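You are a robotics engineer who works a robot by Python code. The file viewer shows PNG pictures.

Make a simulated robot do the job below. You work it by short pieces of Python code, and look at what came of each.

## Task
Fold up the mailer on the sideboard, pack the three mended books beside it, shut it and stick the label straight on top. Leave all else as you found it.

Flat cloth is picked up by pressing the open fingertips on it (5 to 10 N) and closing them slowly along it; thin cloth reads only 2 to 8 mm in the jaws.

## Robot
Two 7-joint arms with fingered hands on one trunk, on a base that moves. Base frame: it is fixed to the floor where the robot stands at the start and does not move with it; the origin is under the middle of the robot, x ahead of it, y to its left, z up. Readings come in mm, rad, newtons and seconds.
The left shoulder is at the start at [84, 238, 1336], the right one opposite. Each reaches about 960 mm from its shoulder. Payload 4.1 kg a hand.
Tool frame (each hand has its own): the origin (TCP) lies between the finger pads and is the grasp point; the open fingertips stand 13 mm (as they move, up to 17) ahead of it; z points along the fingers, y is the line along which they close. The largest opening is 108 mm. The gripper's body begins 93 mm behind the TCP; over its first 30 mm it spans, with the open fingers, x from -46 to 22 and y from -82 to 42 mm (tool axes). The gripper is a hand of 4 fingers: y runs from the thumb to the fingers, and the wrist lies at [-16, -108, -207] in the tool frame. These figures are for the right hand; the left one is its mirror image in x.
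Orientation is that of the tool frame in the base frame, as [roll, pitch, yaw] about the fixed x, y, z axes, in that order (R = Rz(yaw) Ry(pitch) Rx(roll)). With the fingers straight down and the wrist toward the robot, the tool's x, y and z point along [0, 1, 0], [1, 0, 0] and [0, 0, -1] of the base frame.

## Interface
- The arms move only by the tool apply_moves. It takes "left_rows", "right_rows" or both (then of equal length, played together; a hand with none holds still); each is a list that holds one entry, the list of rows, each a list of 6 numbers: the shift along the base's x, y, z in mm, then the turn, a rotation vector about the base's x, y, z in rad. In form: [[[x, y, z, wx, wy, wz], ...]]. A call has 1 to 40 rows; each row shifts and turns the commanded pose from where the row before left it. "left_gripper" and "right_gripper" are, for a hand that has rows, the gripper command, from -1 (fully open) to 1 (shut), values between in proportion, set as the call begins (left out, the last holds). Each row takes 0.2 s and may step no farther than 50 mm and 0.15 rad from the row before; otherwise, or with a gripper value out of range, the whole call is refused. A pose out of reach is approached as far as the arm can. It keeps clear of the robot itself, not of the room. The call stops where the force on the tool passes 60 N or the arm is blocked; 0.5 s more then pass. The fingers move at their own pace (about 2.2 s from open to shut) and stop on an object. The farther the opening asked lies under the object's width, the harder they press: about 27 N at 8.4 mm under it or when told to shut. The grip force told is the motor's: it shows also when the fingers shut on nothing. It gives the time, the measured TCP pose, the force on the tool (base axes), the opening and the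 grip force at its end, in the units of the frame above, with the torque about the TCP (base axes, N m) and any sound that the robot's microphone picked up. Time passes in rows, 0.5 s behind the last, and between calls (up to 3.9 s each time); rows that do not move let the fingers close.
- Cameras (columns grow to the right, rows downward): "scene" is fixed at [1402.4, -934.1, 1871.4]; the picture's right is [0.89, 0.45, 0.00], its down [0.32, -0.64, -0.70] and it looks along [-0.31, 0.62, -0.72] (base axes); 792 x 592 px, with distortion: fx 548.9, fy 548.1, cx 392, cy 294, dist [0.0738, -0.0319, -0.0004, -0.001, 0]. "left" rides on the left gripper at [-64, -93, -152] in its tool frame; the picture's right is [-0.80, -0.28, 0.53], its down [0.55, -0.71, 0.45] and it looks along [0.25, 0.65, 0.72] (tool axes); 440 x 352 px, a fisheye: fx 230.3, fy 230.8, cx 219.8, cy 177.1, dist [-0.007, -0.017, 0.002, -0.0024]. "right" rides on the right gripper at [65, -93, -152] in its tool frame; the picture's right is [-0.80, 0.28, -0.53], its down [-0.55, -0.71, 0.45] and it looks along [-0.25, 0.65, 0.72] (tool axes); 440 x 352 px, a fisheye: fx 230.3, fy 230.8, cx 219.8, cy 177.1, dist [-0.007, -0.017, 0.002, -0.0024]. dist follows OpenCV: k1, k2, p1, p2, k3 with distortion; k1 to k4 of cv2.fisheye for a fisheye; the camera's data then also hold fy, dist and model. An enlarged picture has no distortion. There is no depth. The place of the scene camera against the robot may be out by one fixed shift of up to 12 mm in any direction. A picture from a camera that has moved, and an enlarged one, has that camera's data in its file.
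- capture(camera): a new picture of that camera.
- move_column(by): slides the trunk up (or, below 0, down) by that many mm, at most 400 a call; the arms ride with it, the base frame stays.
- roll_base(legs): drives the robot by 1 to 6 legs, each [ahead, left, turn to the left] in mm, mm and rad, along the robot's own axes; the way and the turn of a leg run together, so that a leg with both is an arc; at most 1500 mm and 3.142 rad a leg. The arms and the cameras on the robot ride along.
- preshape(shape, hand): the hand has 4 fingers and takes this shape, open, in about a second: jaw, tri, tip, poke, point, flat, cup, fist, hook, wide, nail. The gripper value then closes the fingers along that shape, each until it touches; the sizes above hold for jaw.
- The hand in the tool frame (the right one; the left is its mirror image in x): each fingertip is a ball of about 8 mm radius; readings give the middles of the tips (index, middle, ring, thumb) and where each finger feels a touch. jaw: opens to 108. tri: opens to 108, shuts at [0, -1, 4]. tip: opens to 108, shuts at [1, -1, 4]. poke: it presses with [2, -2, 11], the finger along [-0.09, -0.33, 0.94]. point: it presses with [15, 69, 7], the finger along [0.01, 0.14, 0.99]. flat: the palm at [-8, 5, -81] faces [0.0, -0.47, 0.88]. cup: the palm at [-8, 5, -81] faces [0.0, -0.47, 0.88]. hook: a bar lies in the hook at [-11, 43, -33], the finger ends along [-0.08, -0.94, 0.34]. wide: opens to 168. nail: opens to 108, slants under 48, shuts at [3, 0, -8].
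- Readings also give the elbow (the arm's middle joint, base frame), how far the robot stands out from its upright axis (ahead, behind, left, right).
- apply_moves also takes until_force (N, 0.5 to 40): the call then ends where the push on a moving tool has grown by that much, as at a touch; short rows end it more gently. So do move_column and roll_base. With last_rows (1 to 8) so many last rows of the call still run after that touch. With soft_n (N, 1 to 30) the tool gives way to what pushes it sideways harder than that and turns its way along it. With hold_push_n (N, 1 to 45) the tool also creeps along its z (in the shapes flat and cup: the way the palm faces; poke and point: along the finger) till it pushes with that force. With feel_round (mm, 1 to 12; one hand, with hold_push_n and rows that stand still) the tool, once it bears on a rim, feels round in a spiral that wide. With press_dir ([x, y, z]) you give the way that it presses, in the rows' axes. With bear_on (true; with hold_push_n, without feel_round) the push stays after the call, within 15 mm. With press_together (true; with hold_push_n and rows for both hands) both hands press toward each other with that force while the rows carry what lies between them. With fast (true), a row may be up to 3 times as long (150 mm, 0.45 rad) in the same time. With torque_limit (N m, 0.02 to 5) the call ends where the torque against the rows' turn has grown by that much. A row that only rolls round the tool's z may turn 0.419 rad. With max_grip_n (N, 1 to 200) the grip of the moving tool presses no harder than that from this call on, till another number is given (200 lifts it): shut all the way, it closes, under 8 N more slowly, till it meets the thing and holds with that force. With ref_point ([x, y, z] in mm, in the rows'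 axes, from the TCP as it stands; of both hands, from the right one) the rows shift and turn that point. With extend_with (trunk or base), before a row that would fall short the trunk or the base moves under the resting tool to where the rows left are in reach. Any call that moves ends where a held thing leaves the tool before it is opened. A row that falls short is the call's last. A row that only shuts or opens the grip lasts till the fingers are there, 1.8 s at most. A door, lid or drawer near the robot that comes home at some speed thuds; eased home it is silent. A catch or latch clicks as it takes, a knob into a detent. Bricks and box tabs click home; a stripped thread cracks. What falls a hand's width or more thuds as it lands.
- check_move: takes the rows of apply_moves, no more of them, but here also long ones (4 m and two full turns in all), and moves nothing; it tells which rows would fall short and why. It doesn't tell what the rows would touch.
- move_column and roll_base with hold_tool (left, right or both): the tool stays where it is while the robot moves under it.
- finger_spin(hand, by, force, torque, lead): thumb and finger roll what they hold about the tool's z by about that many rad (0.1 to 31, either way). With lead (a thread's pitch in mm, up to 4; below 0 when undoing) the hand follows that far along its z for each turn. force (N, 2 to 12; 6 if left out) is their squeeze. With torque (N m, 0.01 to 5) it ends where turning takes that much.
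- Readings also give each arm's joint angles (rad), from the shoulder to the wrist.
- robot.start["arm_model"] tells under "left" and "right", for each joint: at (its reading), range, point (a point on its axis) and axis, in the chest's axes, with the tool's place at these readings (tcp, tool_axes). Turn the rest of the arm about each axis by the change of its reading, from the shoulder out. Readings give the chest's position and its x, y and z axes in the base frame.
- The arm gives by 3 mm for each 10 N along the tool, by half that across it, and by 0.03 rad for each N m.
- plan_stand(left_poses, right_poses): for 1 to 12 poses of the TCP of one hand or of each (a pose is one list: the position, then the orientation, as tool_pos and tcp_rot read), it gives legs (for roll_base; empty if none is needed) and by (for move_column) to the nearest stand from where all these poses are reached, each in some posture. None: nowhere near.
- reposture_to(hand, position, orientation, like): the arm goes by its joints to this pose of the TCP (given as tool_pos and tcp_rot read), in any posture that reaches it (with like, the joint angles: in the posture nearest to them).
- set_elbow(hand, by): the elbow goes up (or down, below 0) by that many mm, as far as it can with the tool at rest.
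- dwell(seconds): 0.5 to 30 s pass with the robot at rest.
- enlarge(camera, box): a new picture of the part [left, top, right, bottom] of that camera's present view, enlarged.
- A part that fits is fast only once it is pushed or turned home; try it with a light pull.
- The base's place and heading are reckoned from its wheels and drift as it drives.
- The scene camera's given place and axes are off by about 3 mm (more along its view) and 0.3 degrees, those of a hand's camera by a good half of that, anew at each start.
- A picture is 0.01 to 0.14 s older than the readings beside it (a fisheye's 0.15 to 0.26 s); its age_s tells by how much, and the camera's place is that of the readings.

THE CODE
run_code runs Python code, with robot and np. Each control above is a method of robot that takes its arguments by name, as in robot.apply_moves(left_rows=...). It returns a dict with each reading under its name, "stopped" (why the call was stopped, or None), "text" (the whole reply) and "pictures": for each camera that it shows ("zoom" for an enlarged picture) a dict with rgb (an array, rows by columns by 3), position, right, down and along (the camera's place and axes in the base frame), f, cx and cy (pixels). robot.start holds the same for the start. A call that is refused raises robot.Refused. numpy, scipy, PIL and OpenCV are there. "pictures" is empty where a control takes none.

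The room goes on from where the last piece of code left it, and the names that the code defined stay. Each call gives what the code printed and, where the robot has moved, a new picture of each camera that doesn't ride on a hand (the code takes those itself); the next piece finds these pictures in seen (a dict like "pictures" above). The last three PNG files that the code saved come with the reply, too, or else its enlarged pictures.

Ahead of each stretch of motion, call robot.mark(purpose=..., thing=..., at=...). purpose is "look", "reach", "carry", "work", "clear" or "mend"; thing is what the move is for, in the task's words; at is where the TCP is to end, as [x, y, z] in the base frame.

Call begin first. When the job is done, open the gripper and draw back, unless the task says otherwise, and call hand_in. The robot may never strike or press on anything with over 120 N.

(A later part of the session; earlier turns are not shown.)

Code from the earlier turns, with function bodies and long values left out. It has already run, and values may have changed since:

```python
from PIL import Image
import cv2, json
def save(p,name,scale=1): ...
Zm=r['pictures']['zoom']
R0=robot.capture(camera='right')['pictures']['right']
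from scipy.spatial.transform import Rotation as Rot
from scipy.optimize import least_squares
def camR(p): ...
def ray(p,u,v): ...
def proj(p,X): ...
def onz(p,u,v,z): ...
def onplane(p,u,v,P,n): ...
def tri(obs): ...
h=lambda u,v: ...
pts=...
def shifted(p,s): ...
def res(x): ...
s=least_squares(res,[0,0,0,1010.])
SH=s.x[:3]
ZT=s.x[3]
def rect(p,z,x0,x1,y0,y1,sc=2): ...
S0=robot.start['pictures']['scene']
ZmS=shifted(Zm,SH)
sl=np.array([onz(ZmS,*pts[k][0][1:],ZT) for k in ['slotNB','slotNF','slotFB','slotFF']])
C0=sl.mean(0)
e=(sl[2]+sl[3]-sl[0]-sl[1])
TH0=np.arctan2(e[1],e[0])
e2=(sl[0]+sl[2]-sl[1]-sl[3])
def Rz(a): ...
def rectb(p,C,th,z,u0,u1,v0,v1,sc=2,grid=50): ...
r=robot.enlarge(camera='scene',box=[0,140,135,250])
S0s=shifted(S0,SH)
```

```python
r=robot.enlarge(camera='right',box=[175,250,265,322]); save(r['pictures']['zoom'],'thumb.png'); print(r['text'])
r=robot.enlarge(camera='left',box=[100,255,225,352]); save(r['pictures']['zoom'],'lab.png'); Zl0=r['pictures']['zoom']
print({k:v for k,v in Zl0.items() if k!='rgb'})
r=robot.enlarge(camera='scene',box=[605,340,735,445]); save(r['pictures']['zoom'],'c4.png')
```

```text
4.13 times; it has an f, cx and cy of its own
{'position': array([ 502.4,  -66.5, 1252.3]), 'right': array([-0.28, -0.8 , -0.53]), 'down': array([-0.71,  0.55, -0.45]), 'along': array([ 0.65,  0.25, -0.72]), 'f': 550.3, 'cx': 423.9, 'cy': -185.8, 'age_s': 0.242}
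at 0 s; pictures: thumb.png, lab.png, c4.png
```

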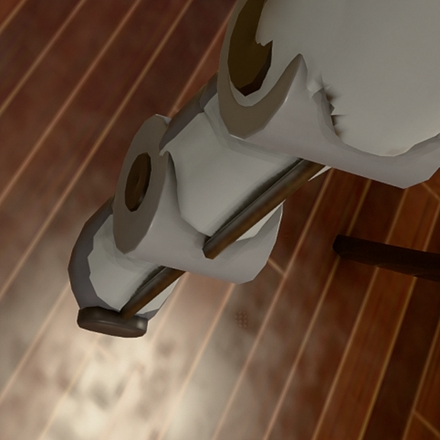

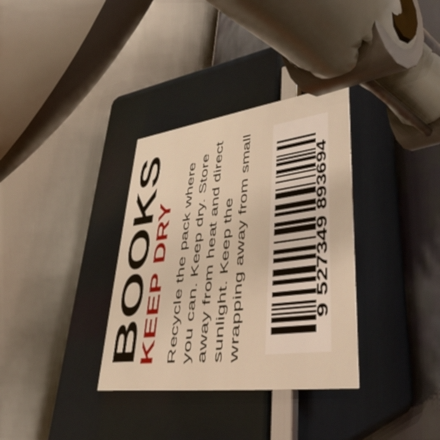

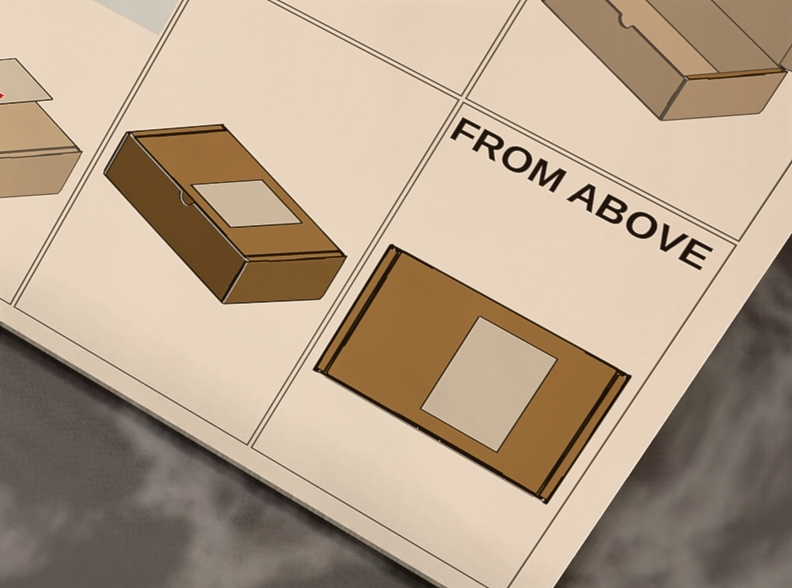

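```python
AM=robot.start['arm_model']
ST=dict(robot.start)
def upd(r):
    for k,v in r.items():
        if k not in('pictures','text'): ST[k]=v
    return r
def rv(ax,a):
    x,y,z=ax; K=np.array([[0,-z,y],[z,0,-x],[-y,x,0]]); return np.eye(3)+np.sin(a)*K+(1-np.cos(a))*K@K
def fkc(hand,q):
    m=AM[hand]; R=np.eye(3); t=np.zeros(3); P=[];A=[]
    for i in range(7):
        ax=np.array(m['axis'][i]); ax=ax/np.linalg.norm(ax); p=np.array(m['point'][i])
        P.append(R@p+t); A.append(R@ax)
        Ri=rv(ax,q[i]-m['at'][i]); ti=p-Ri@p
        t=R@ti+t; R=R@Ri
    return R@np.array(m['tcp'])+t, R@np.array(m['tool_axes']).T, np.array(P),np.array(A)
def chest(): return np.array(ST['chest position'],float),np.array(ST['chest axes'],float).T
def fk(hand,q,ch=None):
    c,Rc=ch or chest(); p,R,P,A=fkc(hand,q); return Rc@p+c,Rc@R,P@Rc.T+c,A@Rc.T
def pose(hand): return np.array(ST[hand+'_tool_pos'],float),Rot.from_euler('xyz',ST[hand+'_tcp_rot']).as_matrix()
for hd in('left','right'):
    p,R,P,A=fk(hd,ST[hd+'_joint angles']); p0,R0_=pose(hd); print(p,p0,Rot.from_matrix(R@R0_.T).as_rotvec()); print(P)
    print('wrist in tool',R.T@(P[5]-p),'axis7',R.T@A[6], 'upper',np.linalg.norm(P[3]-P[1]),'fore',np.linalg.norm(P[5]-P[3]))
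def ik(hand,p,R,q0,ch=None,iters=80,center=0.0):
    rg=np.array(AM[hand]['range']); q=np.clip(np.array(q0,float),rg[:,0]+.02,rg[:,1]-.02); mid=rg.mean(1); hw=(rg[:,1]-rg[:,0])/2
    for it in range(iters):
        pc,Rc_,P,A=fk(hand,q,ch)
        e=np.r_[(p-pc)/300,Rot.from_matrix(R@Rc_.T).as_rotvec()]
        if np.linalg.norm(e)<2e-4 and (center==0 or it>15): break
        J=np.vstack([np.cross(A,pc-P).T/300,A.T]); W=np.ones(7)
        for _ in range(3):
            Jw=J*W; Ji=Jw.T@np.linalg.inv(Jw@Jw.T+1e-3*np.eye(6)); dq=W*(Ji@e)
            if center: 
                g=-center*((q-mid)/hw)**5; dq+=W*(g-np.linalg.pinv(Jw)@(Jw@g))
            bad=((q+dq<rg[:,0]+.02)&(dq<0)&(q<rg[:,0]+.03))|((q+dq>rg[:,1]-.02)&(dq>0)&(q>rg[:,1]-.03))
            if not (bad&(W>0)).any(): break
            W[bad]=0
        n=np.abs(dq).max()
        if n>0.3: dq*=0.3/n
        q=np.clip(q+dq,rg[:,0]+.02,rg[:,1]-.02)
    pc,Rc_,P,A=fk(hand,q,ch)
    return q,np.linalg.norm(p-pc),np.linalg.norm(Rot.from_matrix(R@Rc_.T).as_rotvec()),P
# label geometry
Zl1=robot.enlarge(camera='scene',box=[240,100,350,190])['pictures']['zoom']
print(tri([(shifted(Zl1,SH),504,254),(Zl0,137,139)]),tri([(shifted(Zl1,SH),181,313),(Zl0,359,388)]),tri([(shifted(Zl1,SH),306,373),(Zl0,349,88)]))
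# card: label place
H=cv2.getPerspectiveTransform(np.float32([[391,245],[631,376],[548,503],[314,369]]),np.float32([[-117,78],[117,78],[117,-78],[-117,-78]]))
print(cv2.perspectiveTransform(np.float32([[[480,316],[557,359],[499,452],[421,408]]]),H))
```

```text
[ 592.17    1.46 1101.74] [ 595.    -1.  1099.8] [-0. -0. -0.]
[[  70.3   166.5  1331.24]
 [  83.91  238.69 1335.74]
 [ 149.34  218.22 1243.6 ]
 [ 319.96  150.8  1045.63]
 [ 378.29   83.05 1110.26]
 [ 483.5    17.72 1308.4 ]
 [ 516.71   17.71 1264.64]]
wrist in tool [  16.18 -108.17 -206.94] axis7 [-0.  -0.6 -0.8] upper 384.20058271553586 fore 336.90458683667526
[ 473.   -475.5  1213.93] [ 476.3 -478.9 1211.7] [-0.01 -0.   -0.  ]
[[  70.3  -164.9  1331.18]
 [  70.02 -238.4  1331.23]
 [  70.85 -305.11 1424.75]
 [  97.65 -476.55 1631.39]
 [ 177.67 -504.08 1560.85]
 [ 364.31 -491.1  1420.69]
 [ 397.5  -491.28 1376.81]]
wrist in tool [ -16.17 -108.2  -206.98] axis7 [0.  0.6 0.8] upper 384.153854653586 fore 340.1695070162798
(array([ 593.31,  171.06, 1083.27]), [0.1, 0.1]) (array([ 494.17,   77.32, 1078.1 ]), [1.2, 1.2]) (array([ 569.14,   59.49, 1080.7 ]), [1.0, 1.0])
[[[-17.78  57.49]
  [ 57.41  56.85]
  [ 58.83 -57.07]
  [-18.25 -57.43]]]
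at 0 s; pictures: 017_zoom.png
```

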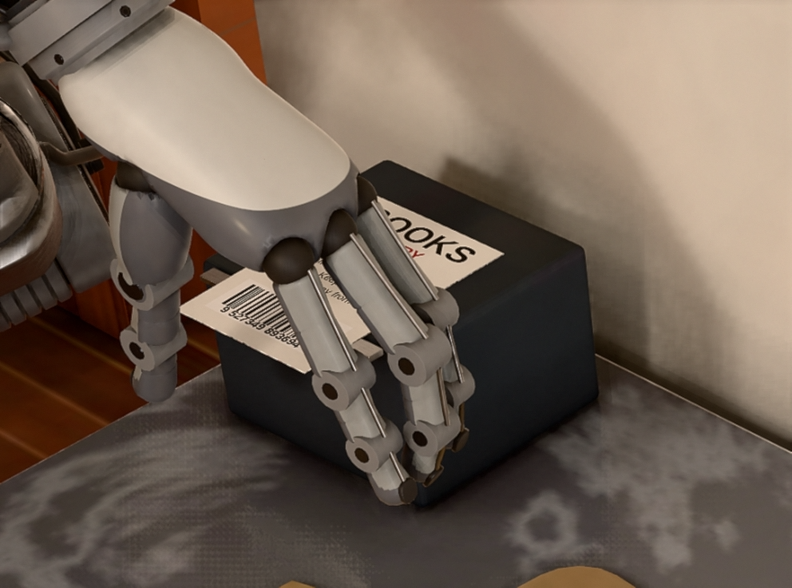

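```python
Zr=shifted(robot.enlarge(camera='scene',box=[0,140,135,250])['pictures']['zoom'],SH)
pR,RR=pose('right'); pL,RL=pose('left')
tips=np.array(ST['right_fingertips']); print(proj(Zr,tips@RR.T+pR))
def tpl(cam,u,v,x,p,R): return R.T@(onplane(cam,u,v,p+R[:,0]*x,R[:,0])-p)
for nm,x,L in[('ring',-28,[(255,318),(378,438),(432,506),(447,545)]),('mid',-10,[(333,288),(447,416),(490,492),(492,525)]),('idx',9,[(382,245),(470,368),(515,440),(533,492)]),('thumb',-7,[(240,365),(250,412)])]:
    print(nm,[tpl(Zr,u,v,x,pR,RR) for u,v in L])
Zl=shifted(Zl1,SH)
print(proj(Zl,np.array(ST['left_fingertips'])@RL.T+pL))
for nm,x,L in[('idx',-9,[(290,262),(342,385),(373,448),(392,482)]),('thumb',6,[(140,175),(146,280),(153,345),(155,380)])]:
    print(nm,[tpl(Zl,u,v,x,pL,RL) for u,v in L])
r=robot.enlarge(camera='scene',box=[150,10,330,190]); save(r['pictures']['zoom'],'lh.png'); Zlh=shifted(r['pictures']['zoom'],SH)
for k,(u,v) in {'t1':(715,700),'t2':(740,600)}.items(): print(k,onz(R0,*h(u,v),750))
```

```text
[[523.95 480.56]
 [482.61 513.72]
 [439.   536.21]
 [241.89 405.43]]
ring [array([-28.  ,  23.  , -77.83]), array([-28.  ,  57.36, -40.1 ]), array([-28.  ,  68.04, -14.66]), array([-28.  ,  64.69,   3.96])]
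mid [array([-10.  ,  42.27, -84.35]), array([-10.  ,  70.02, -41.1 ]), array([-10.  ,  72.63,  -9.11]), array([-10.  ,  63.8 ,   9.01])]
idx [array([  9.  ,  47.1 , -90.86]), array([  9.  ,  62.42, -45.58]), array([  9.  ,  67.98, -16.51]), array([ 9.  , 63.5 ,  8.38])]
thumb [array([ -7.  , -45.99, -20.96]), array([ -7.  , -56.84,   3.77])]
[[383.13 486.67]
 [412.13 460.36]
 [438.89 429.89]
 [146.26 384.83]]
idx [array([ -9.  ,  33.35, -83.55]), array([ -9.  ,  48.34, -36.19]), array([ -9.  ,  58.35, -11.7 ]), array([-9.  , 64.91,  1.41])]
thumb [array([  6.  , -42.88, -91.95]), array([  6.  , -49.97, -46.18]), array([  6.  , -52.9 , -17.09]), array([  6.  , -55.41,  -0.79])]
t1 [  458.65 -1756.12   750.  ]
t2 [  802.97 -1869.55   750.  ]
at 0 s; pictures: lh.png
```

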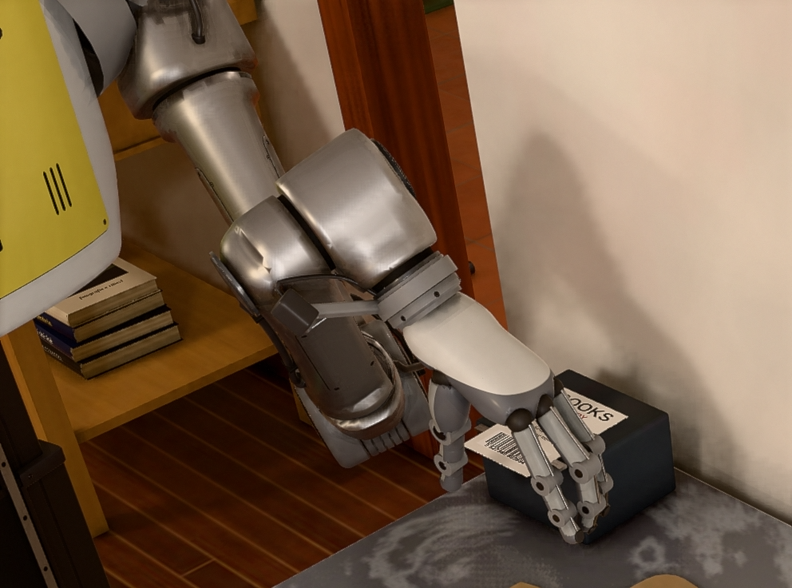

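```python
rad=np.radians
D0=np.array([[-1,0,0],[0,1,0],[0,0,-1.]]).T
def Rx(a): return Rot.from_euler('x',a).as_matrix()
def Ry(a): return Rot.from_euler('y',a).as_matrix()
def RT(yaw=0,pitch=0,roll=0): return Rz(rad(yaw))@Ry(rad(roll))@Rx(rad(pitch))@D0
def chb(u,d,z=418): return np.array([u,-d+4,z]),np.array([[0,1,0],[-1,0,0],[0,0,1.]]).T
rng=np.random.default_rng(0)
def sols(hand,p,R,ch,n=8):
    rg=np.array(AM[hand]['range']); out=[]
    for i in range(n):
        q0=rng.uniform(rg[:,0],rg[:,1]) if i else np.array([0.3,0.8,-0.5,1.6,0,-0.5,0])
        q,ep,er,P=ik(hand,np.array(p,float),R,q0,ch,iters=50,center=0.3)
        if ep<2 and er<0.02:
            mg=np.minimum(q-rg[:,0],rg[:,1]-q).min(); out.append((mg,q,P[3]))
    out.sort(key=lambda t:-t[0]); return out
TH=np.array([-7,-61,2.])
tests={'R thumb under front':('right',np.array([60,-150,-10])-RT(30,60)@TH,RT(30,60)),
'R thumb nail dust':('right',[150,240,10],RT(90,20)),
'R thumb nail side':('right',[250,0,10],RT(90,20)),
'R side pitched':('right',[100,0,100],RT(90,45)),
'R down centre':('right',[40,0,20],RT(0,0)),
'R down centre90':('right',[80,0,20],RT(90,0)),
'L hold':('left',[-60,20,10],RT(-70,0)),
'L hold lean':('left',[-130,0,10],RT(-90,30)),
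}
import time; t0=time.time()
for d in (520,600):
    for k,(hd,p,R) in tests.items():
        so=sols(hd,p,R,chb(0,d),5); print(d,k,[(round(a,2),b,c.round()) for a,b,c in so[:2]])
print(time.time()-t0)
```

```text
520 R thumb under front [(np.float64(0.54), array([-0.  ,  0.74, -1.12,  1.97, -1.79, -0.73,  2.15]), array([ 475., -436.,  118.])), (np.float64(0.41), array([-0.56,  0.19, -0.66,  2.1 , -0.3 ,  0.15,  0.16]), array([ 276., -640.,   84.]))]
520 R thumb nail dust []
520 R thumb nail side [(np.float64(0.82), array([ 0.97,  1.21, -1.75,  1.55, -0.14,  0.76,  0.93]), array([ 550., -222.,  370.])), (np.float64(0.76), array([ 0.44,  1.05, -0.63,  1.76,  2.04, -1.05, -1.28]), array([ 548., -291.,  254.]))]
520 R side pitched [(np.float64(0.99), array([ 0.41,  0.77, -0.66,  1.53, -0.78,  1.02,  1.5 ]), array([ 478., -279.,  171.])), (np.float64(0.74), array([ 1.04,  1.1 , -1.76,  1.77,  0.38,  0.75,  0.59]), array([ 520., -185.,  360.]))]
520 R down centre [(np.float64(0.37), array([ 0.76,  0.58, -1.33,  2.13,  0.21, -1.63,  1.58]), array([ 388., -169.,  194.])), (np.float64(0.36), array([ 1.07,  0.67, -1.66,  2.16,  0.34, -1.5 ,  1.91]), array([ 390., -109.,  291.]))]
520 R down centre90 [(np.float64(0.52), array([ 0.54,  0.62, -0.69,  2.  ,  1.2 , -1.34, -0.53]), array([ 421., -227.,  161.])), (np.float64(0.5), array([ 0.85,  0.87, -1.15,  2.02,  1.35, -0.9 , -0.4 ]), array([ 472., -172.,  276.]))]
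520 L hold [(np.float64(0.54), array([ 0.43,  0.37, -0.33,  1.67, -2.21,  1.42,  2.46]), array([-354., -253.,  104.])), (np.float64(0.51), array([ 0.45,  0.41, -0.38,  1.66, -2.18,  1.38,  2.49]), array([-366., -247.,  112.]))]
520 L hold lean [(np.float64(1.02), array([ 0.44,  0.81, -0.78,  1.43, -0.96,  0.99,  1.51]), array([-489., -271.,  180.])), (np.float64(0.71), array([ 1.04,  1.04, -1.85,  1.67,  0.22,  0.61,  0.68]), array([-513., -175.,  346.]))]
600 R thumb under front [(np.float64(0.51), array([-0.35,  0.16, -0.6 ,  2.01, -0.23,  0.06,  0.19]), array([ 278., -641.,   53.])), (np.float64(0.29), array([-0.42,  0.03, -0.41,  2.22,  1.03, -0.31, -1.09]), array([ 228., -661.,   57.]))]
600 R thumb nail dust []
600 R thumb nail side [(np.float64(1.02), array([ 0.91,  1.03, -1.5 ,  1.18, -0.33,  0.99,  1.12]), array([ 511., -270.,  319.])), (np.float64(0.81), array([ 0.61,  0.9 , -0.63,  1.45,  2.03, -1.19, -1.34]), array([ 503., -309.,  243.]))]
600 R side pitched [(np.float64(1.1), array([ 0.91,  0.93, -1.45,  1.39,  0.05,  0.91,  0.96]), array([ 485., -251.,  300.])), (np.float64(1.04), array([ 0.75,  0.86, -1.14,  1.31, -0.27,  0.97,  1.18]), array([ 476., -272.,  250.]))]
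600 R down centre [(np.float64(0.57), array([ 1.13,  0.66, -1.62,  1.94,  0.44, -1.33,  1.8 ]), array([ 379., -176.,  311.])), (np.float64(0.53), array([ 1.59,  0.55, -1.91,  1.7 , -2.33,  0.99, -1.26]), array([ 295., -130.,  459.]))]
600 R down centre90 [(np.float64(0.94), array([ 0.87,  0.69, -0.98,  1.3 , -1.46,  1.06,  2.06]), array([ 416., -223.,  252.])), (np.float64(0.79), array([ 0.96,  0.78, -1.14,  1.72,  1.55, -0.93, -0.62]), array([ 435., -215.,  290.]))]
600 L hold [(np.float64(0.76), array([ 0.83,  0.68, -1.03,  1.75,  1.14, -0.94, -0.15]), array([-420., -234.,  234.])), (np.float64(0.67), array([ 0.59,  0.39, -0.58,  1.72,  0.93, -1.33, -0.38]), array([-347., -283.,  137.]))]
600 L hold lean [(np.float64(1.08), array([ 0.77,  0.83, -1.23,  1.2 , -0.47,  0.93,  1.23]), array([-472., -265.,  246.])), (np.float64(0.84), array([ 0.58,  0.65, -0.68,  1.1 , -1.02,  1.17,  1.47]), array([-434., -297.,  174.]))]
2.8095221519470215
at 0 s; pictures: none, as the robot has not moved
```

```python
TH0=rad(-18.6)
def brief(r):
    upd(r); 
    print('stopped:',r.get('stopped'))
    print('\n'.join(l for l in r['text'].split('\n') if not any(s in l for s in('chest','stands out','_shape','trunk travel'))))
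goal=np.r_[(C0+Rz(TH0)@np.array([30,-530,0]))[:2],TH0+np.pi/2]
def leg(a,b):
    d=Rz(-a[2])[:2,:2]@(np.array(b[:2])-a[:2]); t=b[2]-a[2]
    V=np.eye(2) if abs(t)<1e-6 else np.array([[np.sin(t),-(1-np.cos(t))],[1-np.cos(t),np.sin(t)]])/t
    return [*np.linalg.solve(V,d).round(1).tolist(),round(float(t),4)]
W=[np.array([0,0,0.003]),np.array([-30,-470,rad(15)]),np.array([170,-770,rad(45)]),goal]
legs=[leg(W[i],W[i+1]) for i in range(3)]; print(goal,legs)
robot.mark(purpose='reach',thing='mailer',at=[700,-250,1200])
r=upd(robot.move_column(by=95)); print(r['stopped'],r['left_tool_pos'])
r=robot.roll_base(legs=legs[:2]); brief(r)
```

```text
[ 515.31 -807.54    1.25] [[-92.0, -463.2, 0.2588], [23.5, -364.0, 0.5236], [151.4, -316.0, 0.4608]]
None [595.9, -2.3, 1194.2]
stopped: None
t: 7.2
left_tool_pos: [593.3, -359.8, 1195.7]
left_tcp_rot: [-3.14, 0.0, 2.334]
left_contact_force: [0.1, -0.2, 0.2]
left_wrist_torque: [-0.04, -0.03, 0.01]
left_opening: 107.3
left_grasp_force: 0.0
left_fingertips: [[-9.7, 60.8, 4.3], [9.7, 61.2, 3.9], [27.6, 62.2, 0.4], [6.1, -60.6, 2.9]]
left_joint angles: [0.672, -0.119, -0.499, 1.92, -0.173, -2.005, 0.62]
left_elbow: [288.6, -442.4, 1142.6]
right_tool_pos: [837.3, -786.6, 1307.3]
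right_tcp_rot: [-3.139, 0.0, 2.334]
right_contact_force: [-0.4, -0.2, 0.7]
right_wrist_torque: [-0.02, -0.01, -0.03]
right_opening: 107.8
right_grasp_force: 0.0
right_fingertips: [[9.0, 61.3, 4.0], [-10.4, 62.2, 4.2], [-27.9, 62.3, 1.0], [-6.5, -61.0, 2.6]]
right_joint angles: [-0.012, 2.524, -0.656, 2.248, 0.405, 0.028, 1.864]
right_elbow: [565.8, -1048.1, 1726.9]
robot x, y, heading: [163.9, -768.4, 0.766]
at 7 s; pictures: scene
```

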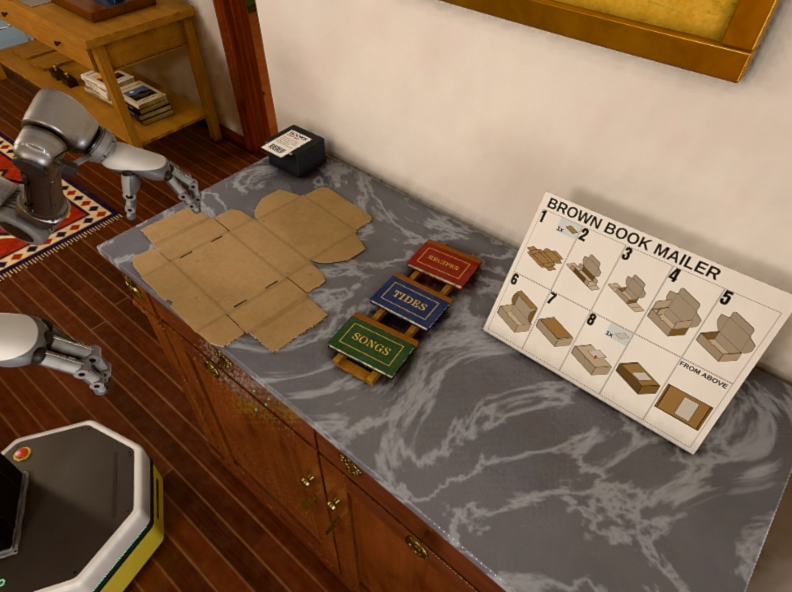

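```python
Zd=robot.enlarge(camera='scene',box=[240,105,350,185])['pictures']['zoom']; save(Zd,'disp.png')
for nm,(u,v) in {'a':(95,420),'b':(150,455),'c':(165,545),'d':(125,588)}.items(): print(nm,onz(S0s,u,v,250),onz(S0s,u,v,40))
lg=leg(np.array(ST['robot x, y, heading']),goal); print(lg)
r=robot.roll_base(legs=[lg]); brief(r)
L1=robot.capture(camera='left')['pictures']['left']; save(L1,'L1.png',2)
R1=robot.capture(camera='right')['pictures']['right']; save(R1,'R1.png',2)
```

```text
a [  74.64 -497.88  250.  ] [ -96.75 -439.66   40.  ]
b [ 327.18 -515.1   250.  ] [ 188.45 -459.1    40.  ]
c [ 564.18 -702.4   250.  ] [ 456.11 -670.63   40.  ]
d [ 547.66 -830.9   250.  ] [ 437.44 -815.75   40.  ]
[156.5, -320.9, 0.4802]
stopped: None
t: 9.8
left_tool_pos: [707.4, -250.9, 1195.4]
left_tcp_rot: [-3.141, -0.001, 2.809]
left_contact_force: [-0.3, -0.3, -0.4]
left_wrist_torque: [0.01, 0.01, -0.02]
left_opening: 107.3
left_grasp_force: 0.1
left_fingertips: [[-9.7, 60.8, 4.3], [9.7, 61.2, 3.9], [27.6, 62.2, 0.4], [6.1, -60.6, 2.9]]
left_joint angles: [0.672, -0.119, -0.499, 1.922, -0.175, -2.007, 0.618]
left_elbow: [474.5, -462.4, 1140.8]
right_tool_pos: [1119.0, -519.9, 1309.8]
right_tcp_rot: [3.141, -0.001, 2.806]
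right_contact_force: [0.5, 0.1, 0.0]
right_wrist_torque: [0.01, -0.01, 0.02]
right_opening: 107.8
right_grasp_force: 0.0
right_fingertips: [[9.0, 61.3, 4.0], [-10.4, 62.2, 4.2], [-27.9, 62.3, 1.0], [-6.5, -61.0, 2.6]]
right_joint angles: [-0.01, 2.525, -0.658, 2.25, 0.405, 0.028, 1.864]
right_elbow: [994.9, -874.9, 1727.0]
robot x, y, heading: [514.7, -811.8, 1.237]
at 10 s; pictures: scene, disp.png, L1.png, R1.png
```

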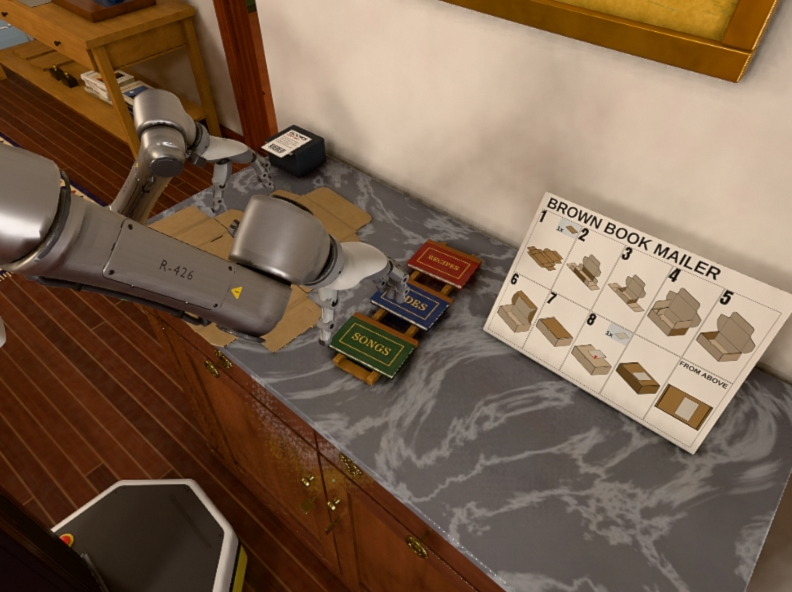

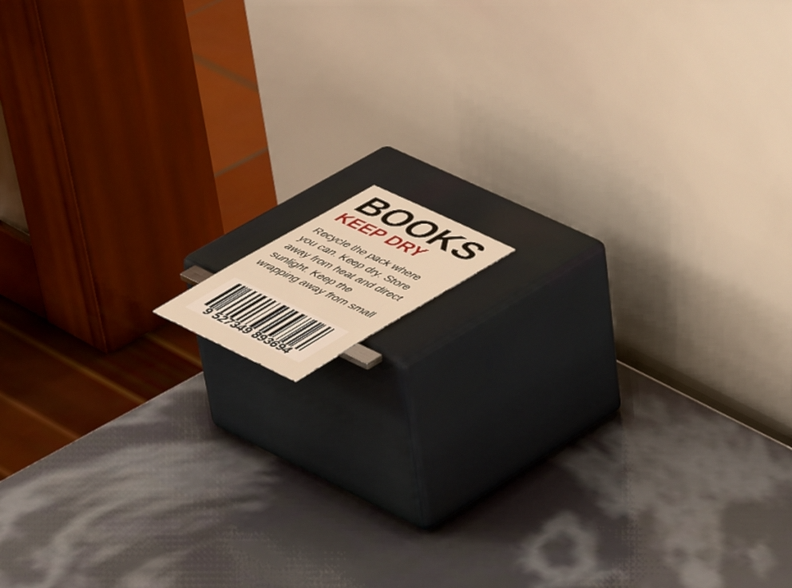

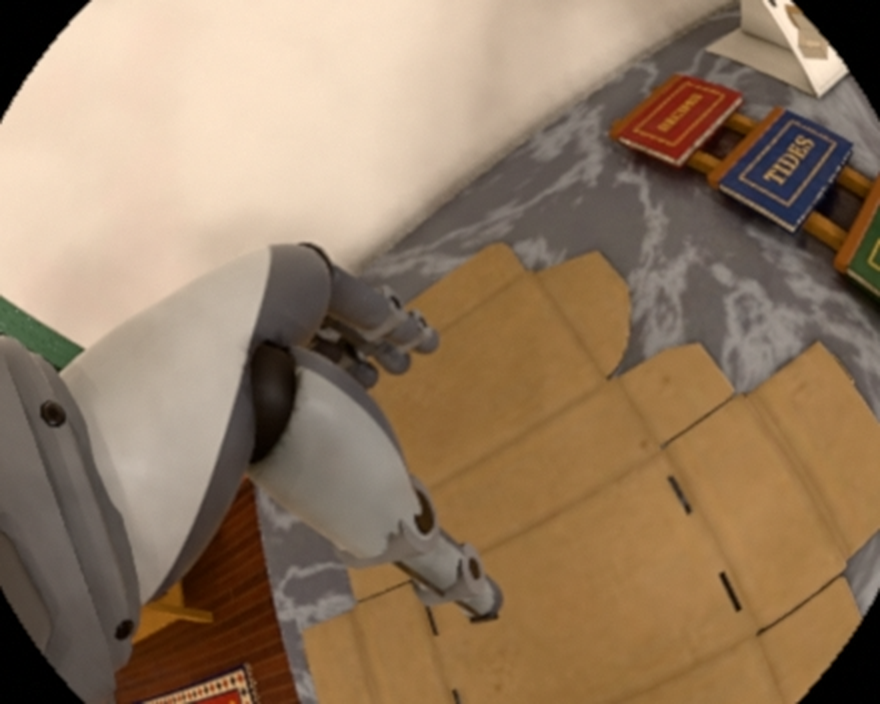

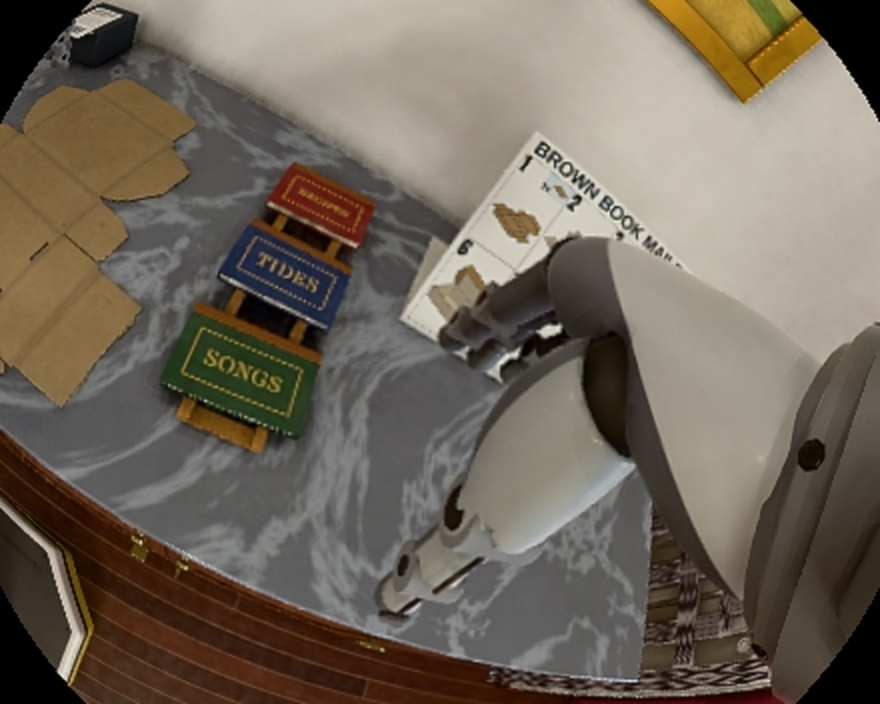

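```python
def TT(R=np.eye(3),t=(0,0,0)):
    M=np.eye(4); M[:3,:3]=R; M[:3,3]=t; return M
def hinge(p,ax,a):
    R=rv(np.array(ax,float),rad(a)); p=np.array(p,float); return TT(R,p-R@p)
def mir(P,s): return [(s*u,v) for u,v in P]
ear=lambda sv:[(113.5,sv*80),(183,sv*80),(186,sv*83),(186,sv*132),(162,sv*145),(113.5,sv*148)]
POLY={'base':[(-116,-77),(116,-77),(116,77),(-116,77)],
'F':[(-113.5,-77),(113.5,-77),(113.5,-150),(-113.5,-150)],'B':[(-113.5,77),(113.5,77),(113.5,150),(-113.5,150)],
'lid':[(-106,150),(106,150),(106,300),(-106,300)],'T':[(-101,300),(101,300),(101,349),(96,362),(83,367),(-83,367),(-96,362),(-101,349)]}
for s,n in((1,'r'),(-1,'l')):
    POLY['eF'+n]=mir(ear(-1),s); POLY['eB'+n]=mir(ear(1),s)
    POLY['D'+n]=mir([(106,153),(112,153),(128,160),(140,172),(157,195),(170,217),(170,271),(106,293)],s)
    POLY['S'+n]=mir([(116,-78),(190,-78),(190,78),(116,78)],s); POLY['R'+n]=mir([(190,-74),(196.5,-74),(196.5,74),(190,74)],s)
    POLY['I'+n]=mir([(196.5,-74),(268,-71.5),(268,-55),(272,-54),(272,-28),(268,-27),(268,27),(272,28),(272,54),(268,55),(268,71.5),(196.5,74)],s)
ZM=-1.5 # mid-plane under the top face
def frames(a):
    g=lambda k:a.get(k,0); M={'base':np.eye(4)}
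    M['F']=hinge((0,-77,ZM),(-1,0,0),g('F')); M['B']=hinge((0,77,ZM),(1,0,0),g('B'))
    M['lid']=M['B']@hinge((0,150,ZM),(1,0,0),g('lid')); M['T']=M['lid']@hinge((0,300,ZM),(1,0,0),g('T'))
    for s,n in((1,'r'),(-1,'l')):
        ax=(0,-s,0)
        M['eF'+n]=M['F']@hinge((s*113.5,0,ZM),ax,g('eF'+n)); M['eB'+n]=M['B']@hinge((s*113.5,0,ZM),ax,g('eB'+n))
        M['D'+n]=M['lid']@hinge((s*106,0,ZM),ax,g('D'+n)); M['S'+n]=hinge((s*116,0,ZM),ax,g('S'+n))
        M['R'+n]=M['S'+n]@hinge((s*190,0,ZM),ax,g('R'+n)); M['I'+n]=M['R'+n]@hinge((s*196.5,0,ZM),ax,g('I'+n))
    return M
def ap(M,P): P=np.array(P,float); return P@M[:3,:3].T+M[:3,3]
def panel(a,k,uv,w=0):
    uv=np.array(uv,float); return ap(frames(a)[k],np.concatenate([uv,np.full(uv.shape[:-1]+(1,),w)],-1))
BX=TT(Rz(TH0),C0)   # box frame -> base frame (top face of the base panel)
def dense(P,st=8):
    P=np.array(P,float); Q=np.roll(P,-1,0); return np.vstack([np.linspace(p,q,max(2,int(np.linalg.norm(q-p)/st)+1)) for p,q in zip(P,Q)])
def overlay(p,a,name,sc=2,B=None,extra=None,only=None):
    B=BX if B is None else B
    im=cv2.resize(np.asarray(p['rgb']),None,fx=sc,fy=sc,interpolation=cv2.INTER_CUBIC); M=frames(a)
    L=[ap(B@M[k],dense([(u,v,0) for u,v in P])) for k,P in POLY.items() if only is None or k in only]
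    L+=[ap(B,dense([(s*107.5,t*25.5,0),(s*112.5,t*25.5,0),(s*112.5,t*56.5,0),(s*107.5,t*56.5,0)])) for s in(1,-1) for t in (1,-1)]
    for X in L:
        uv=(proj(p,X)+.5)*sc-.5
        if np.isfinite(uv).all() and np.abs(uv).max()<1e4: cv2.polylines(im,[(uv*16).astype(np.int32)],True,(0,255,255),1,cv2.LINE_AA,4)
    if extra is not None:
        for q in (proj(p,extra)+.5)*sc-.5: cv2.circle(im,(int(round(q[0])),int(round(q[1]))),3,(255,0,255),1)
    Image.fromarray(im).save(name)
Image.fromarray(rectb(L1,C0,TH0,ZT,-320,320,-200,420,1.5)).save('a.png')
Image.fromarray(rectb(R1,C0,TH0,ZT,-320,320,-200,420,1.5)).save('b.png')
obs=[(L1,*h(679.5,495),(110,41)),(L1,*h(730.5,591),(110,-41)),(L1,*h(819,341.5),(268,71.5)),(L1,*h(598,251),(170,271)),(L1,*h(759,633),(114,-79)),(L1,*h(664,446),(114,79)),(L1,*h(413,583),(-114,79)),(L1,*h(610,378),(106,151)),
(R1,*h(141.5,309),(268,71.5)),(R1,*h(62,406),(268,-71.5)),(R1,*h(39,251),(110,41)),(R1,*h(191,174),(170,271))]
def fitflat(obs,x0):
    f=lambda x:np.concatenate([proj(p,ap(TT(Rz(x[3]),x[:3]),[[*q,0]]))[0]-[u,v] for p,u,v,q in obs])
    s=least_squares(f,x0); print(s.x[:3],np.degrees(s.x[3]),s.fun.reshape(-1,2).T); return s.x
x=fitflat(obs,[*C0,TH0])
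```

```text
[ 653.17 -304.92 1015.01] -19.083969326708136 [[ 0.73  0.98 -0.23  0.1  -0.29 -1.68  0.76 -1.55 -0.31 -1.06 -1.4  -1.7 ]
 [-1.15 -0.03 -1.48 -0.59 -0.04  0.44 -1.66  1.02 -0.05  2.01  1.01  0.02]]
at 10 s; pictures: a.png, b.png
```

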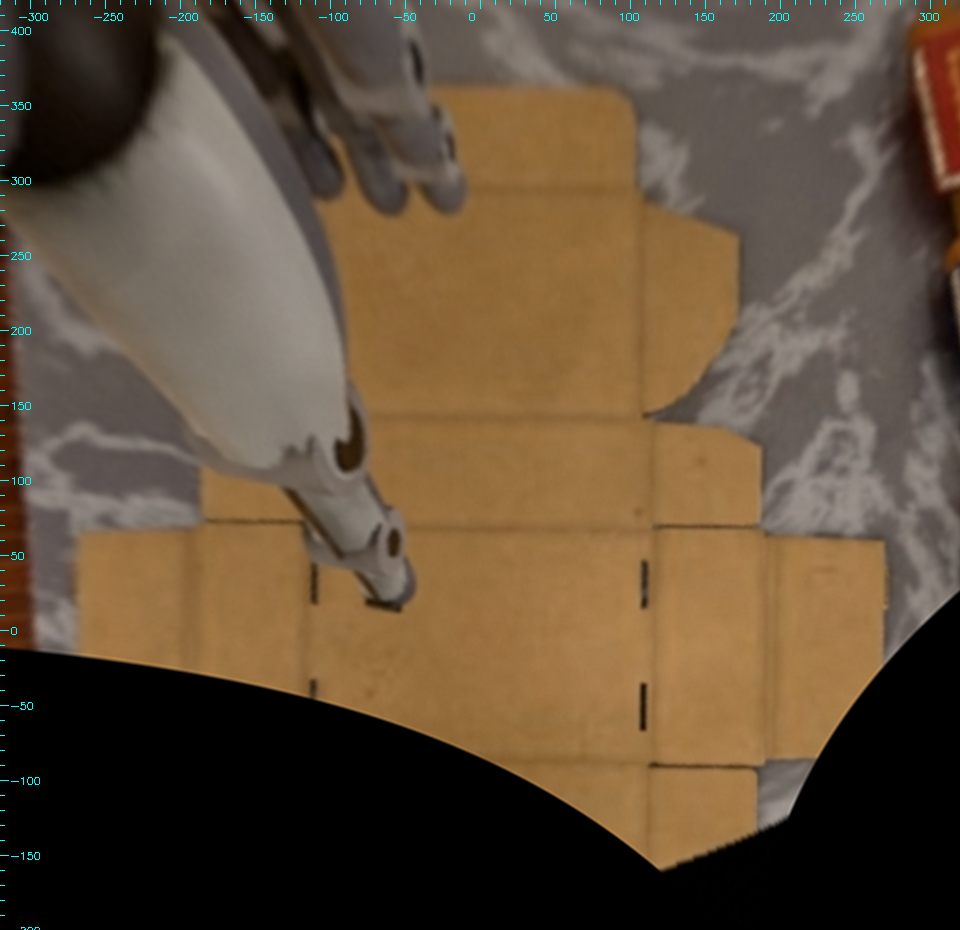

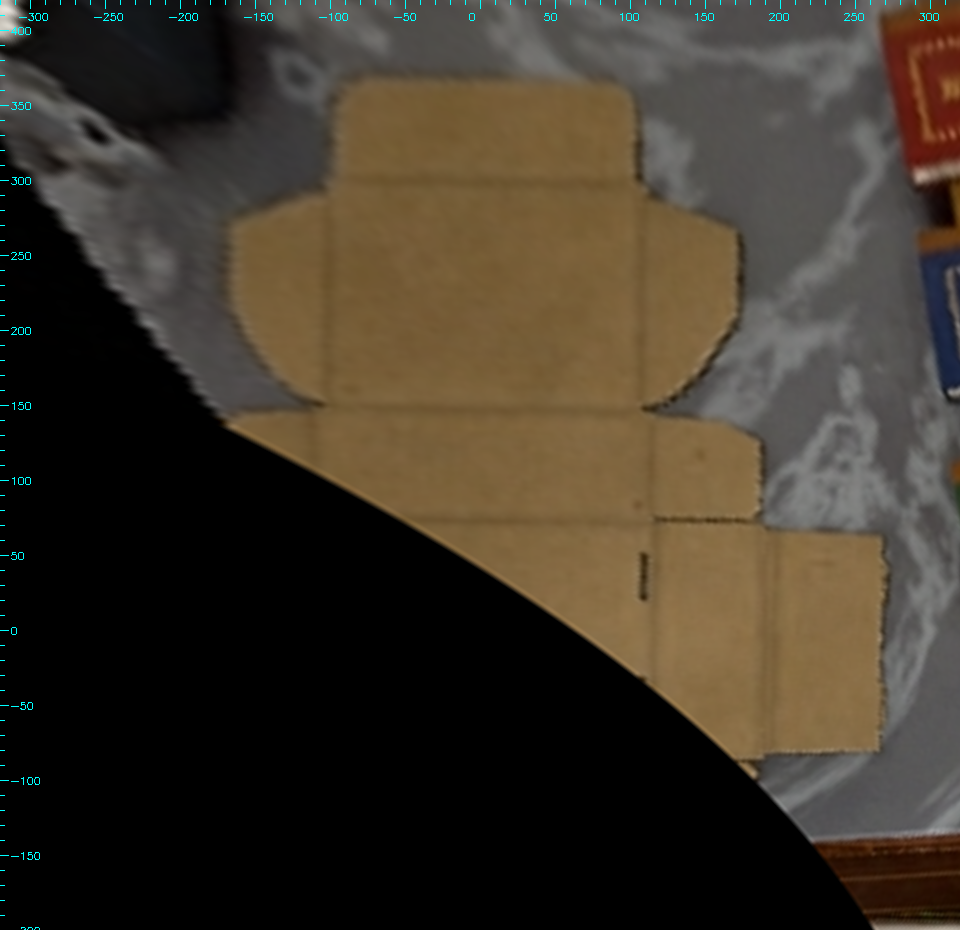

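```python
BX_old=TT(Rz(rad(-18.83)),C0)
WF=TT(Rz(rad(-19.1)),(653.2,-304.0,1012.3)); WFi=np.linalg.inv(WF); RW=WF[:3,:3]
BX=WF.copy()
SCN=WF@np.linalg.inv(TT(Rz(rad(-18.6)),C0))   # start frame -> present odometry frame
def scn(p):
    q=dict(p); q['position']=ap(SCN,np.array(p['position'],float)+SH)
    for k in('right','down','along'): q[k]=SCN[:3,:3]@np.array(p[k],float)
    return q
def wp(hand):
    p,R=pose(hand); return ap(WFi,p),RW.T@R
def ypr(R):
    M=R@D0.T; a=Rot.from_matrix(M).as_euler('ZYX',degrees=True); return np.array([a[0],a[2],a[1]])
def wtips(hand):
    p,R=wp(hand); return np.array(ST[hand+'_fingertips'])@R.T+p
def wf(hand): return RW.T@np.array(ST[hand+'_contact_force'],float)
CMD={}
def sync(*hs):
    for hd in hs or('left','right'): CMD[hd]=wp(hd)
sync()
def show(r=None,hs=('left','right')):
    if r is not None:
        upd(r)
        ex=[l for l in r['text'].split('\n') if not any(l.startswith(s) for s in('t:','left_tool','left_tcp','left_contact_force','left_wrist','left_open','left_grasp','left_shape','left_fingertips','left_joint','left_elbow','right_tool','right_tcp','right_contact_force','right_wrist','right_open','right_grasp','right_shape','right_fingertips','right_joint','right_elbow','chest','stands out','trunk travel','robot x'))]
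        print('t',r.get('t'),'stopped:',r.get('stopped'),ex)
    for hd in hs:
        p,R=wp(hd); print(' ',hd[0].upper(),p.round(1),'ypr',ypr(R).round(1),'err',(p-CMD[hd][0]).round(1),'F',wf(hd).round(1),'open',ST[hd+'_opening'],'g',ST[hd+'_grasp_force'],'q',np.array(ST[hd+'_joint angles']),'elb',ap(WFi,ST[hd+'_elbow']).round())
def slerp(A,B,t): return Rot.from_rotvec(Rot.from_matrix(B@A.T).as_rotvec()*t).as_matrix()@A
def path(hand,wps,mm=35,ang=0.12,start=None):
    p,R=start or CMD[hand]; out=[]
    for w in wps:
        q=np.array(w[0],float); Q=R if w[1] is None else w[1]; m=w[2] if len(w)>2 else mm
        n=max(1,int(np.ceil(max(np.linalg.norm(q-p)/m,np.linalg.norm(Rot.from_matrix(Q@R.T).as_rotvec())/ang)-1e-9)))
        out+=[(p+(q-p)*i/n,slerp(R,Q,i/n)) for i in range(1,n+1)]; p,R=q,Q
    return out
def resample(hand,P,n):
    if len(P)==n: return P
    A=[CMD[hand]]+P; out=[]
    for s in np.linspace(0,len(P),n+1)[1:]:
        i=min(int(s),len(P)-1); t=s-i; out.append((A[i][0]+(A[i+1][0]-A[i][0])*t,slerp(A[i][1],A[i+1][1],t)))
    return out
def rows(hand,P):
    p,R=CMD[hand]; out=[]
    for q,Q in P: out.append([*(RW@(q-p)).tolist(),*(RW@Rot.from_matrix(Q@R.T).as_rotvec()).tolist()]); p,R=q,Q
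    return out
def grip(op): return float(np.clip(1-2*op/108,-1,1))
def prep(left,right):
    PP={k:v for k,v in(('left',left),('right',right)) if v is not None}; n=max(len(v) for v in PP.values())
    PP={k:resample(k,v,n) for k,v in PP.items()}; return PP,{k+'_rows':[rows(k,v)] for k,v in PP.items()}
def chk(left=None,right=None):
    PP,a=prep(left,right); r=robot.check_move(**a); print('check',len(list(PP.values())[0]),'rows:',r['text'][:600]); return r
LOG=[]
def go(left=None,right=None,lg=None,rg=None,quiet=False,**kw):
    PP,a=prep(left,right)
    if lg is not None: a['left_gripper']=lg
    if rg is not None: a['right_gripper']=rg
    r=upd(robot.apply_moves(**a,**kw)); LOG.append(r['text'])
    for k,v in PP.items():
        CMD[k]=v[-1]
        if r.get('stopped') or 'hold_push_n' in kw or 'soft_n' in kw: sync(k)
    if not quiet: show(r,tuple(PP))
    return r
def still(hand,n): return [CMD[hand]]*n
def mark(purpose,thing,p): robot.mark(purpose=purpose,thing=thing,at=ap(WF,p).round(1).tolist())
def chW():
    c,Rc=chest(); return ap(WFi,c),RW.T@Rc
def repost(hand,p,R,like=None):
    a=dict(hand=hand,position=ap(WF,p).tolist(),orientation=Rot.from_matrix(RW@R).as_euler('xyz').tolist())
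    if like is not None: a['like']=[float(x) for x in like]
    r=upd(robot.reposture_to(**a)); CMD[hand]=(np.array(p,float),R); show(r,(hand,)); return r
def cap(c,name=None,sc=2):
    p=robot.capture(camera=c)['pictures'][c]
    if name: save(p,name,sc)
    return scn(p) if c=='scene' else p
def zoom(c,box,name=None):
    p=robot.enlarge(camera=c,box=[int(b) for b in box])['pictures']['zoom']
    if name: save(p,name)
    return scn(p) if c=='scene' else p
show(); print(chW())
PLh=path('left',[((-55,15,45),RT(-75,0))]); PRh=path('right',[((110,-215,70),RT(30,45))])
chk(PLh,PRh)
for hd,P in(('left',PLh),('right',PRh)):
    for s in sols(hd,*P[-1],chW(),10)[:6]: print(hd,round(s[0],2),s[1],s[2].round())
```

```text
L [ 33.8  67.9 183.1] ypr [ 0.  -0.   0.1] err [0. 0. 0.] F [-0.2 -0.4 -0.4] open 107.3 g 0.1 q [ 0.67 -0.12 -0.5   1.92 -0.17 -2.01  0.62] elb [-117. -208.  128.]
  R [510.8 -51.6 297.5] ypr [-0.1  0.   0.1] err [0. 0. 0.] F [0.4 0.3 0. ] open 107.8 g 0.0 q [-0.01  2.52 -0.66  2.25  0.41  0.03  1.86] elb [ 510. -428.  715.]
(array([  36.09, -523.51,  414.5 ]), array([[ 0., -1.,  0.],
       [ 1.,  0.,  0.],
       [-0.,  0.,  1.]]))
check 14 rows: right hand would fall short: row 7, 8, 9, 10, 11, 12, 13, 14 (row 7: joint 2, 4 at its end (1 is at the shoulder); short by 35.0 mm and 0.07 rad; another posture of the arm reaches the last pose; with extend_with the robot looks for a place from which the rows are in reach)
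left fingertips at the last pose, as now bent (base frame): [[668.0, -285.0, 1053.0], [670.0, -266.0, 1053.0], [672.0, -248.0, 1057.0], [548.0, -260.0, 1055.0]]
right fingertips at the last pose, as now bent (base frame): [[670.0, -500.0, 1122.0], [688.0, -496.0, 1122.0], [707.0, -495.0, 1125.0], [702.0, -583.0, 1037.0]]
left 0.58 [ 1.39  0.95 -1.88  1.7  -1.09  0.33  2.42] [-418. -119.  428.]
left 0.47 [ 0.53  0.6  -0.63  2.05  1.06 -1.35 -0.27] [-388. -237.  152.]
left 0.45 [ 0.69  0.8  -0.89  2.06  1.13 -1.09 -0.14] [-434. -207.  222.]
left 0.45 [ 0.77  0.86 -1.02  2.07  1.15 -0.98 -0.09] [-445. -194.  253.]
left 0.33 [ 1.58  0.9  -2.24  1.95  0.32 -0.05  1.11] [-391. -106.  480.]
right 0.19 [ 0.06  0.94 -1.46  2.32 -1.38 -0.96  1.7 ] [ 565. -433.  167.]
right 0.15 [-0.68  0.44 -0.74  2.36 -0.83 -0.17  0.73] [ 396. -692.  131.]
right 0.1 [-0.72  0.38 -0.75  2.42 -0.49 -0.2   0.32] [ 371. -706.  133.]
at 10 s; pictures: scene
```

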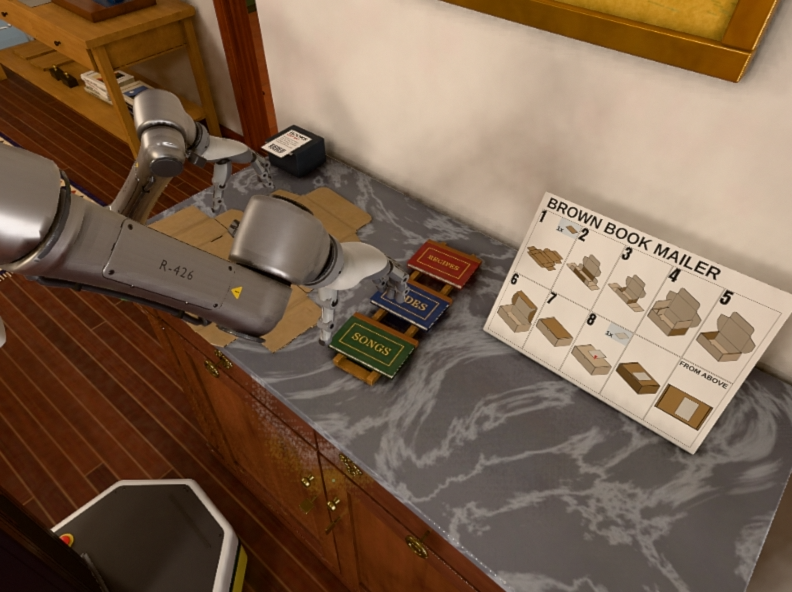

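```python
def simrep(hand,q1,n=8):
    q0=np.array(ST[hand+'_joint angles']); ch=chW()
    for t in np.linspace(0,1,n+1):
        p,R,P,A=fk(hand,q0+(q1-q0)*t,ch); print('  tcp',p.round(),ypr(R).round(),'wrist',P[5].round(),'elb',P[3].round())
for p,R in(((120,-170,75),RT(45,35)),((120,-170,75),RT(35,40))):
    so=sols('right',np.array(p,float),R,chW(),14)
    for s in so[:6]: print(round(s[0],2),s[1],s[2].round())
q1,e1,e2,_=ik('right',np.array([120,-170,75.]),RT(45,35),[0.2,0.94,-1.46,2.2,-0.8,-0.96,1.3],chW(),center=0.1); print(q1,e1,e2); simrep('right',q1)
```

```text
0.17 [-0.5   0.01  0.02  2.34 -2.06  1.1   2.11] [ 267. -615.   63.]
0.17 [-0.5   0.02  0.01  2.34 -2.06  1.09  2.12] [ 271. -615.   63.]
0.13 [ 0.34  1.14 -1.46  2.38 -0.99 -0.67  1.65] [ 601. -354.  244.]
0.12 [ 0.24  1.11 -1.36  2.39 -0.94 -0.62  1.56] [ 600. -377.  229.]
0.1 [ 0.02  1.02 -1.13  2.41 -0.74 -0.52  1.25] [ 584. -438.  191.]
0.08 [-0.09  0.95 -1.02  2.44 -0.58 -0.49  1.02] [ 569. -470.  171.]
0.14 [-0.17  0.87 -1.02  2.37 -0.95 -0.56  1.3 ] [ 547. -501.  150.]
0.1 [-0.36  0.67 -0.84  2.42 -0.62 -0.45  0.79] [ 488. -575.  118.]
0.05 [-0.44  0.56 -0.77  2.46 -0.36 -0.46  0.44] [ 448. -607.  106.]
0.02 [-0.48  0.5  -0.74  2.49 -0.23 -0.48  0.27] [ 428. -621.  102.]
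0.02 [-0.48  0.5  -0.73  2.49 -0.21 -0.48  0.26] [ 426. -622.  101.]
0.02 [-0.35  0.7  -0.4   2.48 -2.84  0.46 -2.97] [ 506. -560.  127.]
[ 0.21  1.1  -1.32  2.39 -0.92 -0.6   1.52] 0.00011146303595316689 2.0548968314630507e-07
  tcp [508. -56. 299.] [ 0.  0. -0.] wrist [ 524. -165.  506.] elb [ 509. -431.  717.]
  tcp [510. -76. 240.] [ 4. -0.  0.] wrist [ 535. -181.  447.] elb [ 560. -437.  669.]
  tcp [493. -93. 182.] [10.  0.  1.] wrist [ 531. -197.  388.] elb [ 601. -440.  613.]
  tcp [ 459. -107.  129.] [16.  2.  2.] wrist [ 511. -212.  332.] elb [ 632. -438.  551.]
  tcp [ 408. -119.   86.] [22.  6.  2.] wrist [ 479. -227.  281.] elb [ 650. -434.  484.]
  tcp [ 344. -129.   57.] [29. 11.  3.] wrist [ 436. -243.  240.] elb [ 656. -425.  416.]
  tcp [ 272. -140.   45.] [35. 17.  3.] wrist [ 386. -261.  209.] elb [ 649. -414.  348.]
  tcp [ 195. -153.   50.] [41. 26.  2.] wrist [ 332. -282.  190.] elb [ 629. -401.  284.]
  tcp [ 120. -170.   75.] [45. 35. -0.] wrist [ 278. -305.  182.] elb [ 598. -386.  224.]
at 10 s; pictures: none, as the robot has not moved
```

```python
mark('reach','mailer',(-55,15,12))
r=upd(robot.preshape(shape='nail',hand='right')); print(r['right_fingertips'])
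PLh=path('left',[((-55,15,32),RT(-75,0))])
r=go(PLh,still('right',len(PLh)),lg=grip(66),rg=grip(40))
print(r['right_fingertips'],r['left_fingertips']); print(wtips('left'))
L2=cap('left','L2.png')
zoom('right',[190,140,300,260],'nail_h.png')
zoom('scene',[300,225,435,350],'nail_s.png')
```

```text
[[1.2, 60.8, 3.6], [-9.9, -3.6, -45.7], [-27.5, -6.9, -56.4], [-6.5, -61.0, 2.6]]
t 14.4 stopped: None ["left joints allow a turn about the tool's z of: [3.316, -2.094]", "right joints allow a turn about the tool's z of: [2.443, -6.283]"]
  L [-53.1  15.7  32.9] ypr [-75.    0.   -0.2] err [1.9 0.7 0.9] F [-0.6  0.3  0.3] open 65.9 g 0.1 q [ 0.46  0.52 -0.55  2.04  1.   -1.42 -0.33] elb [-364. -254.  125.]
  R [510.5 -51.3 296.2] ypr [-0.1  0.   0.1] err [-0.3  0.3 -1.3] F [ 0.4 -0.5  0.6] open 39.3 g 0.1 q [-0.01  2.52 -0.66  2.25  0.41  0.03  1.86] elb [ 514. -432.  716.]
[[0.7, 27.0, -7.8], [-10.2, -3.8, -50.4], [-27.5, -7.8, -58.6], [-1.4, -28.0, -8.7]] [[-9.5, 40.7, 3.6], [10.0, 41.0, 3.4], [27.1, 40.9, 0.5], [3.6, -40.8, 3.3]]
[[-11.28  17.04  29.36]
 [-16.03  35.95  29.48]
 [-20.56  52.46  32.32]
 [-93.4    8.62  29.56]]
at 14 s; pictures: scene, L2.png, nail_h.png, nail_s.png
```

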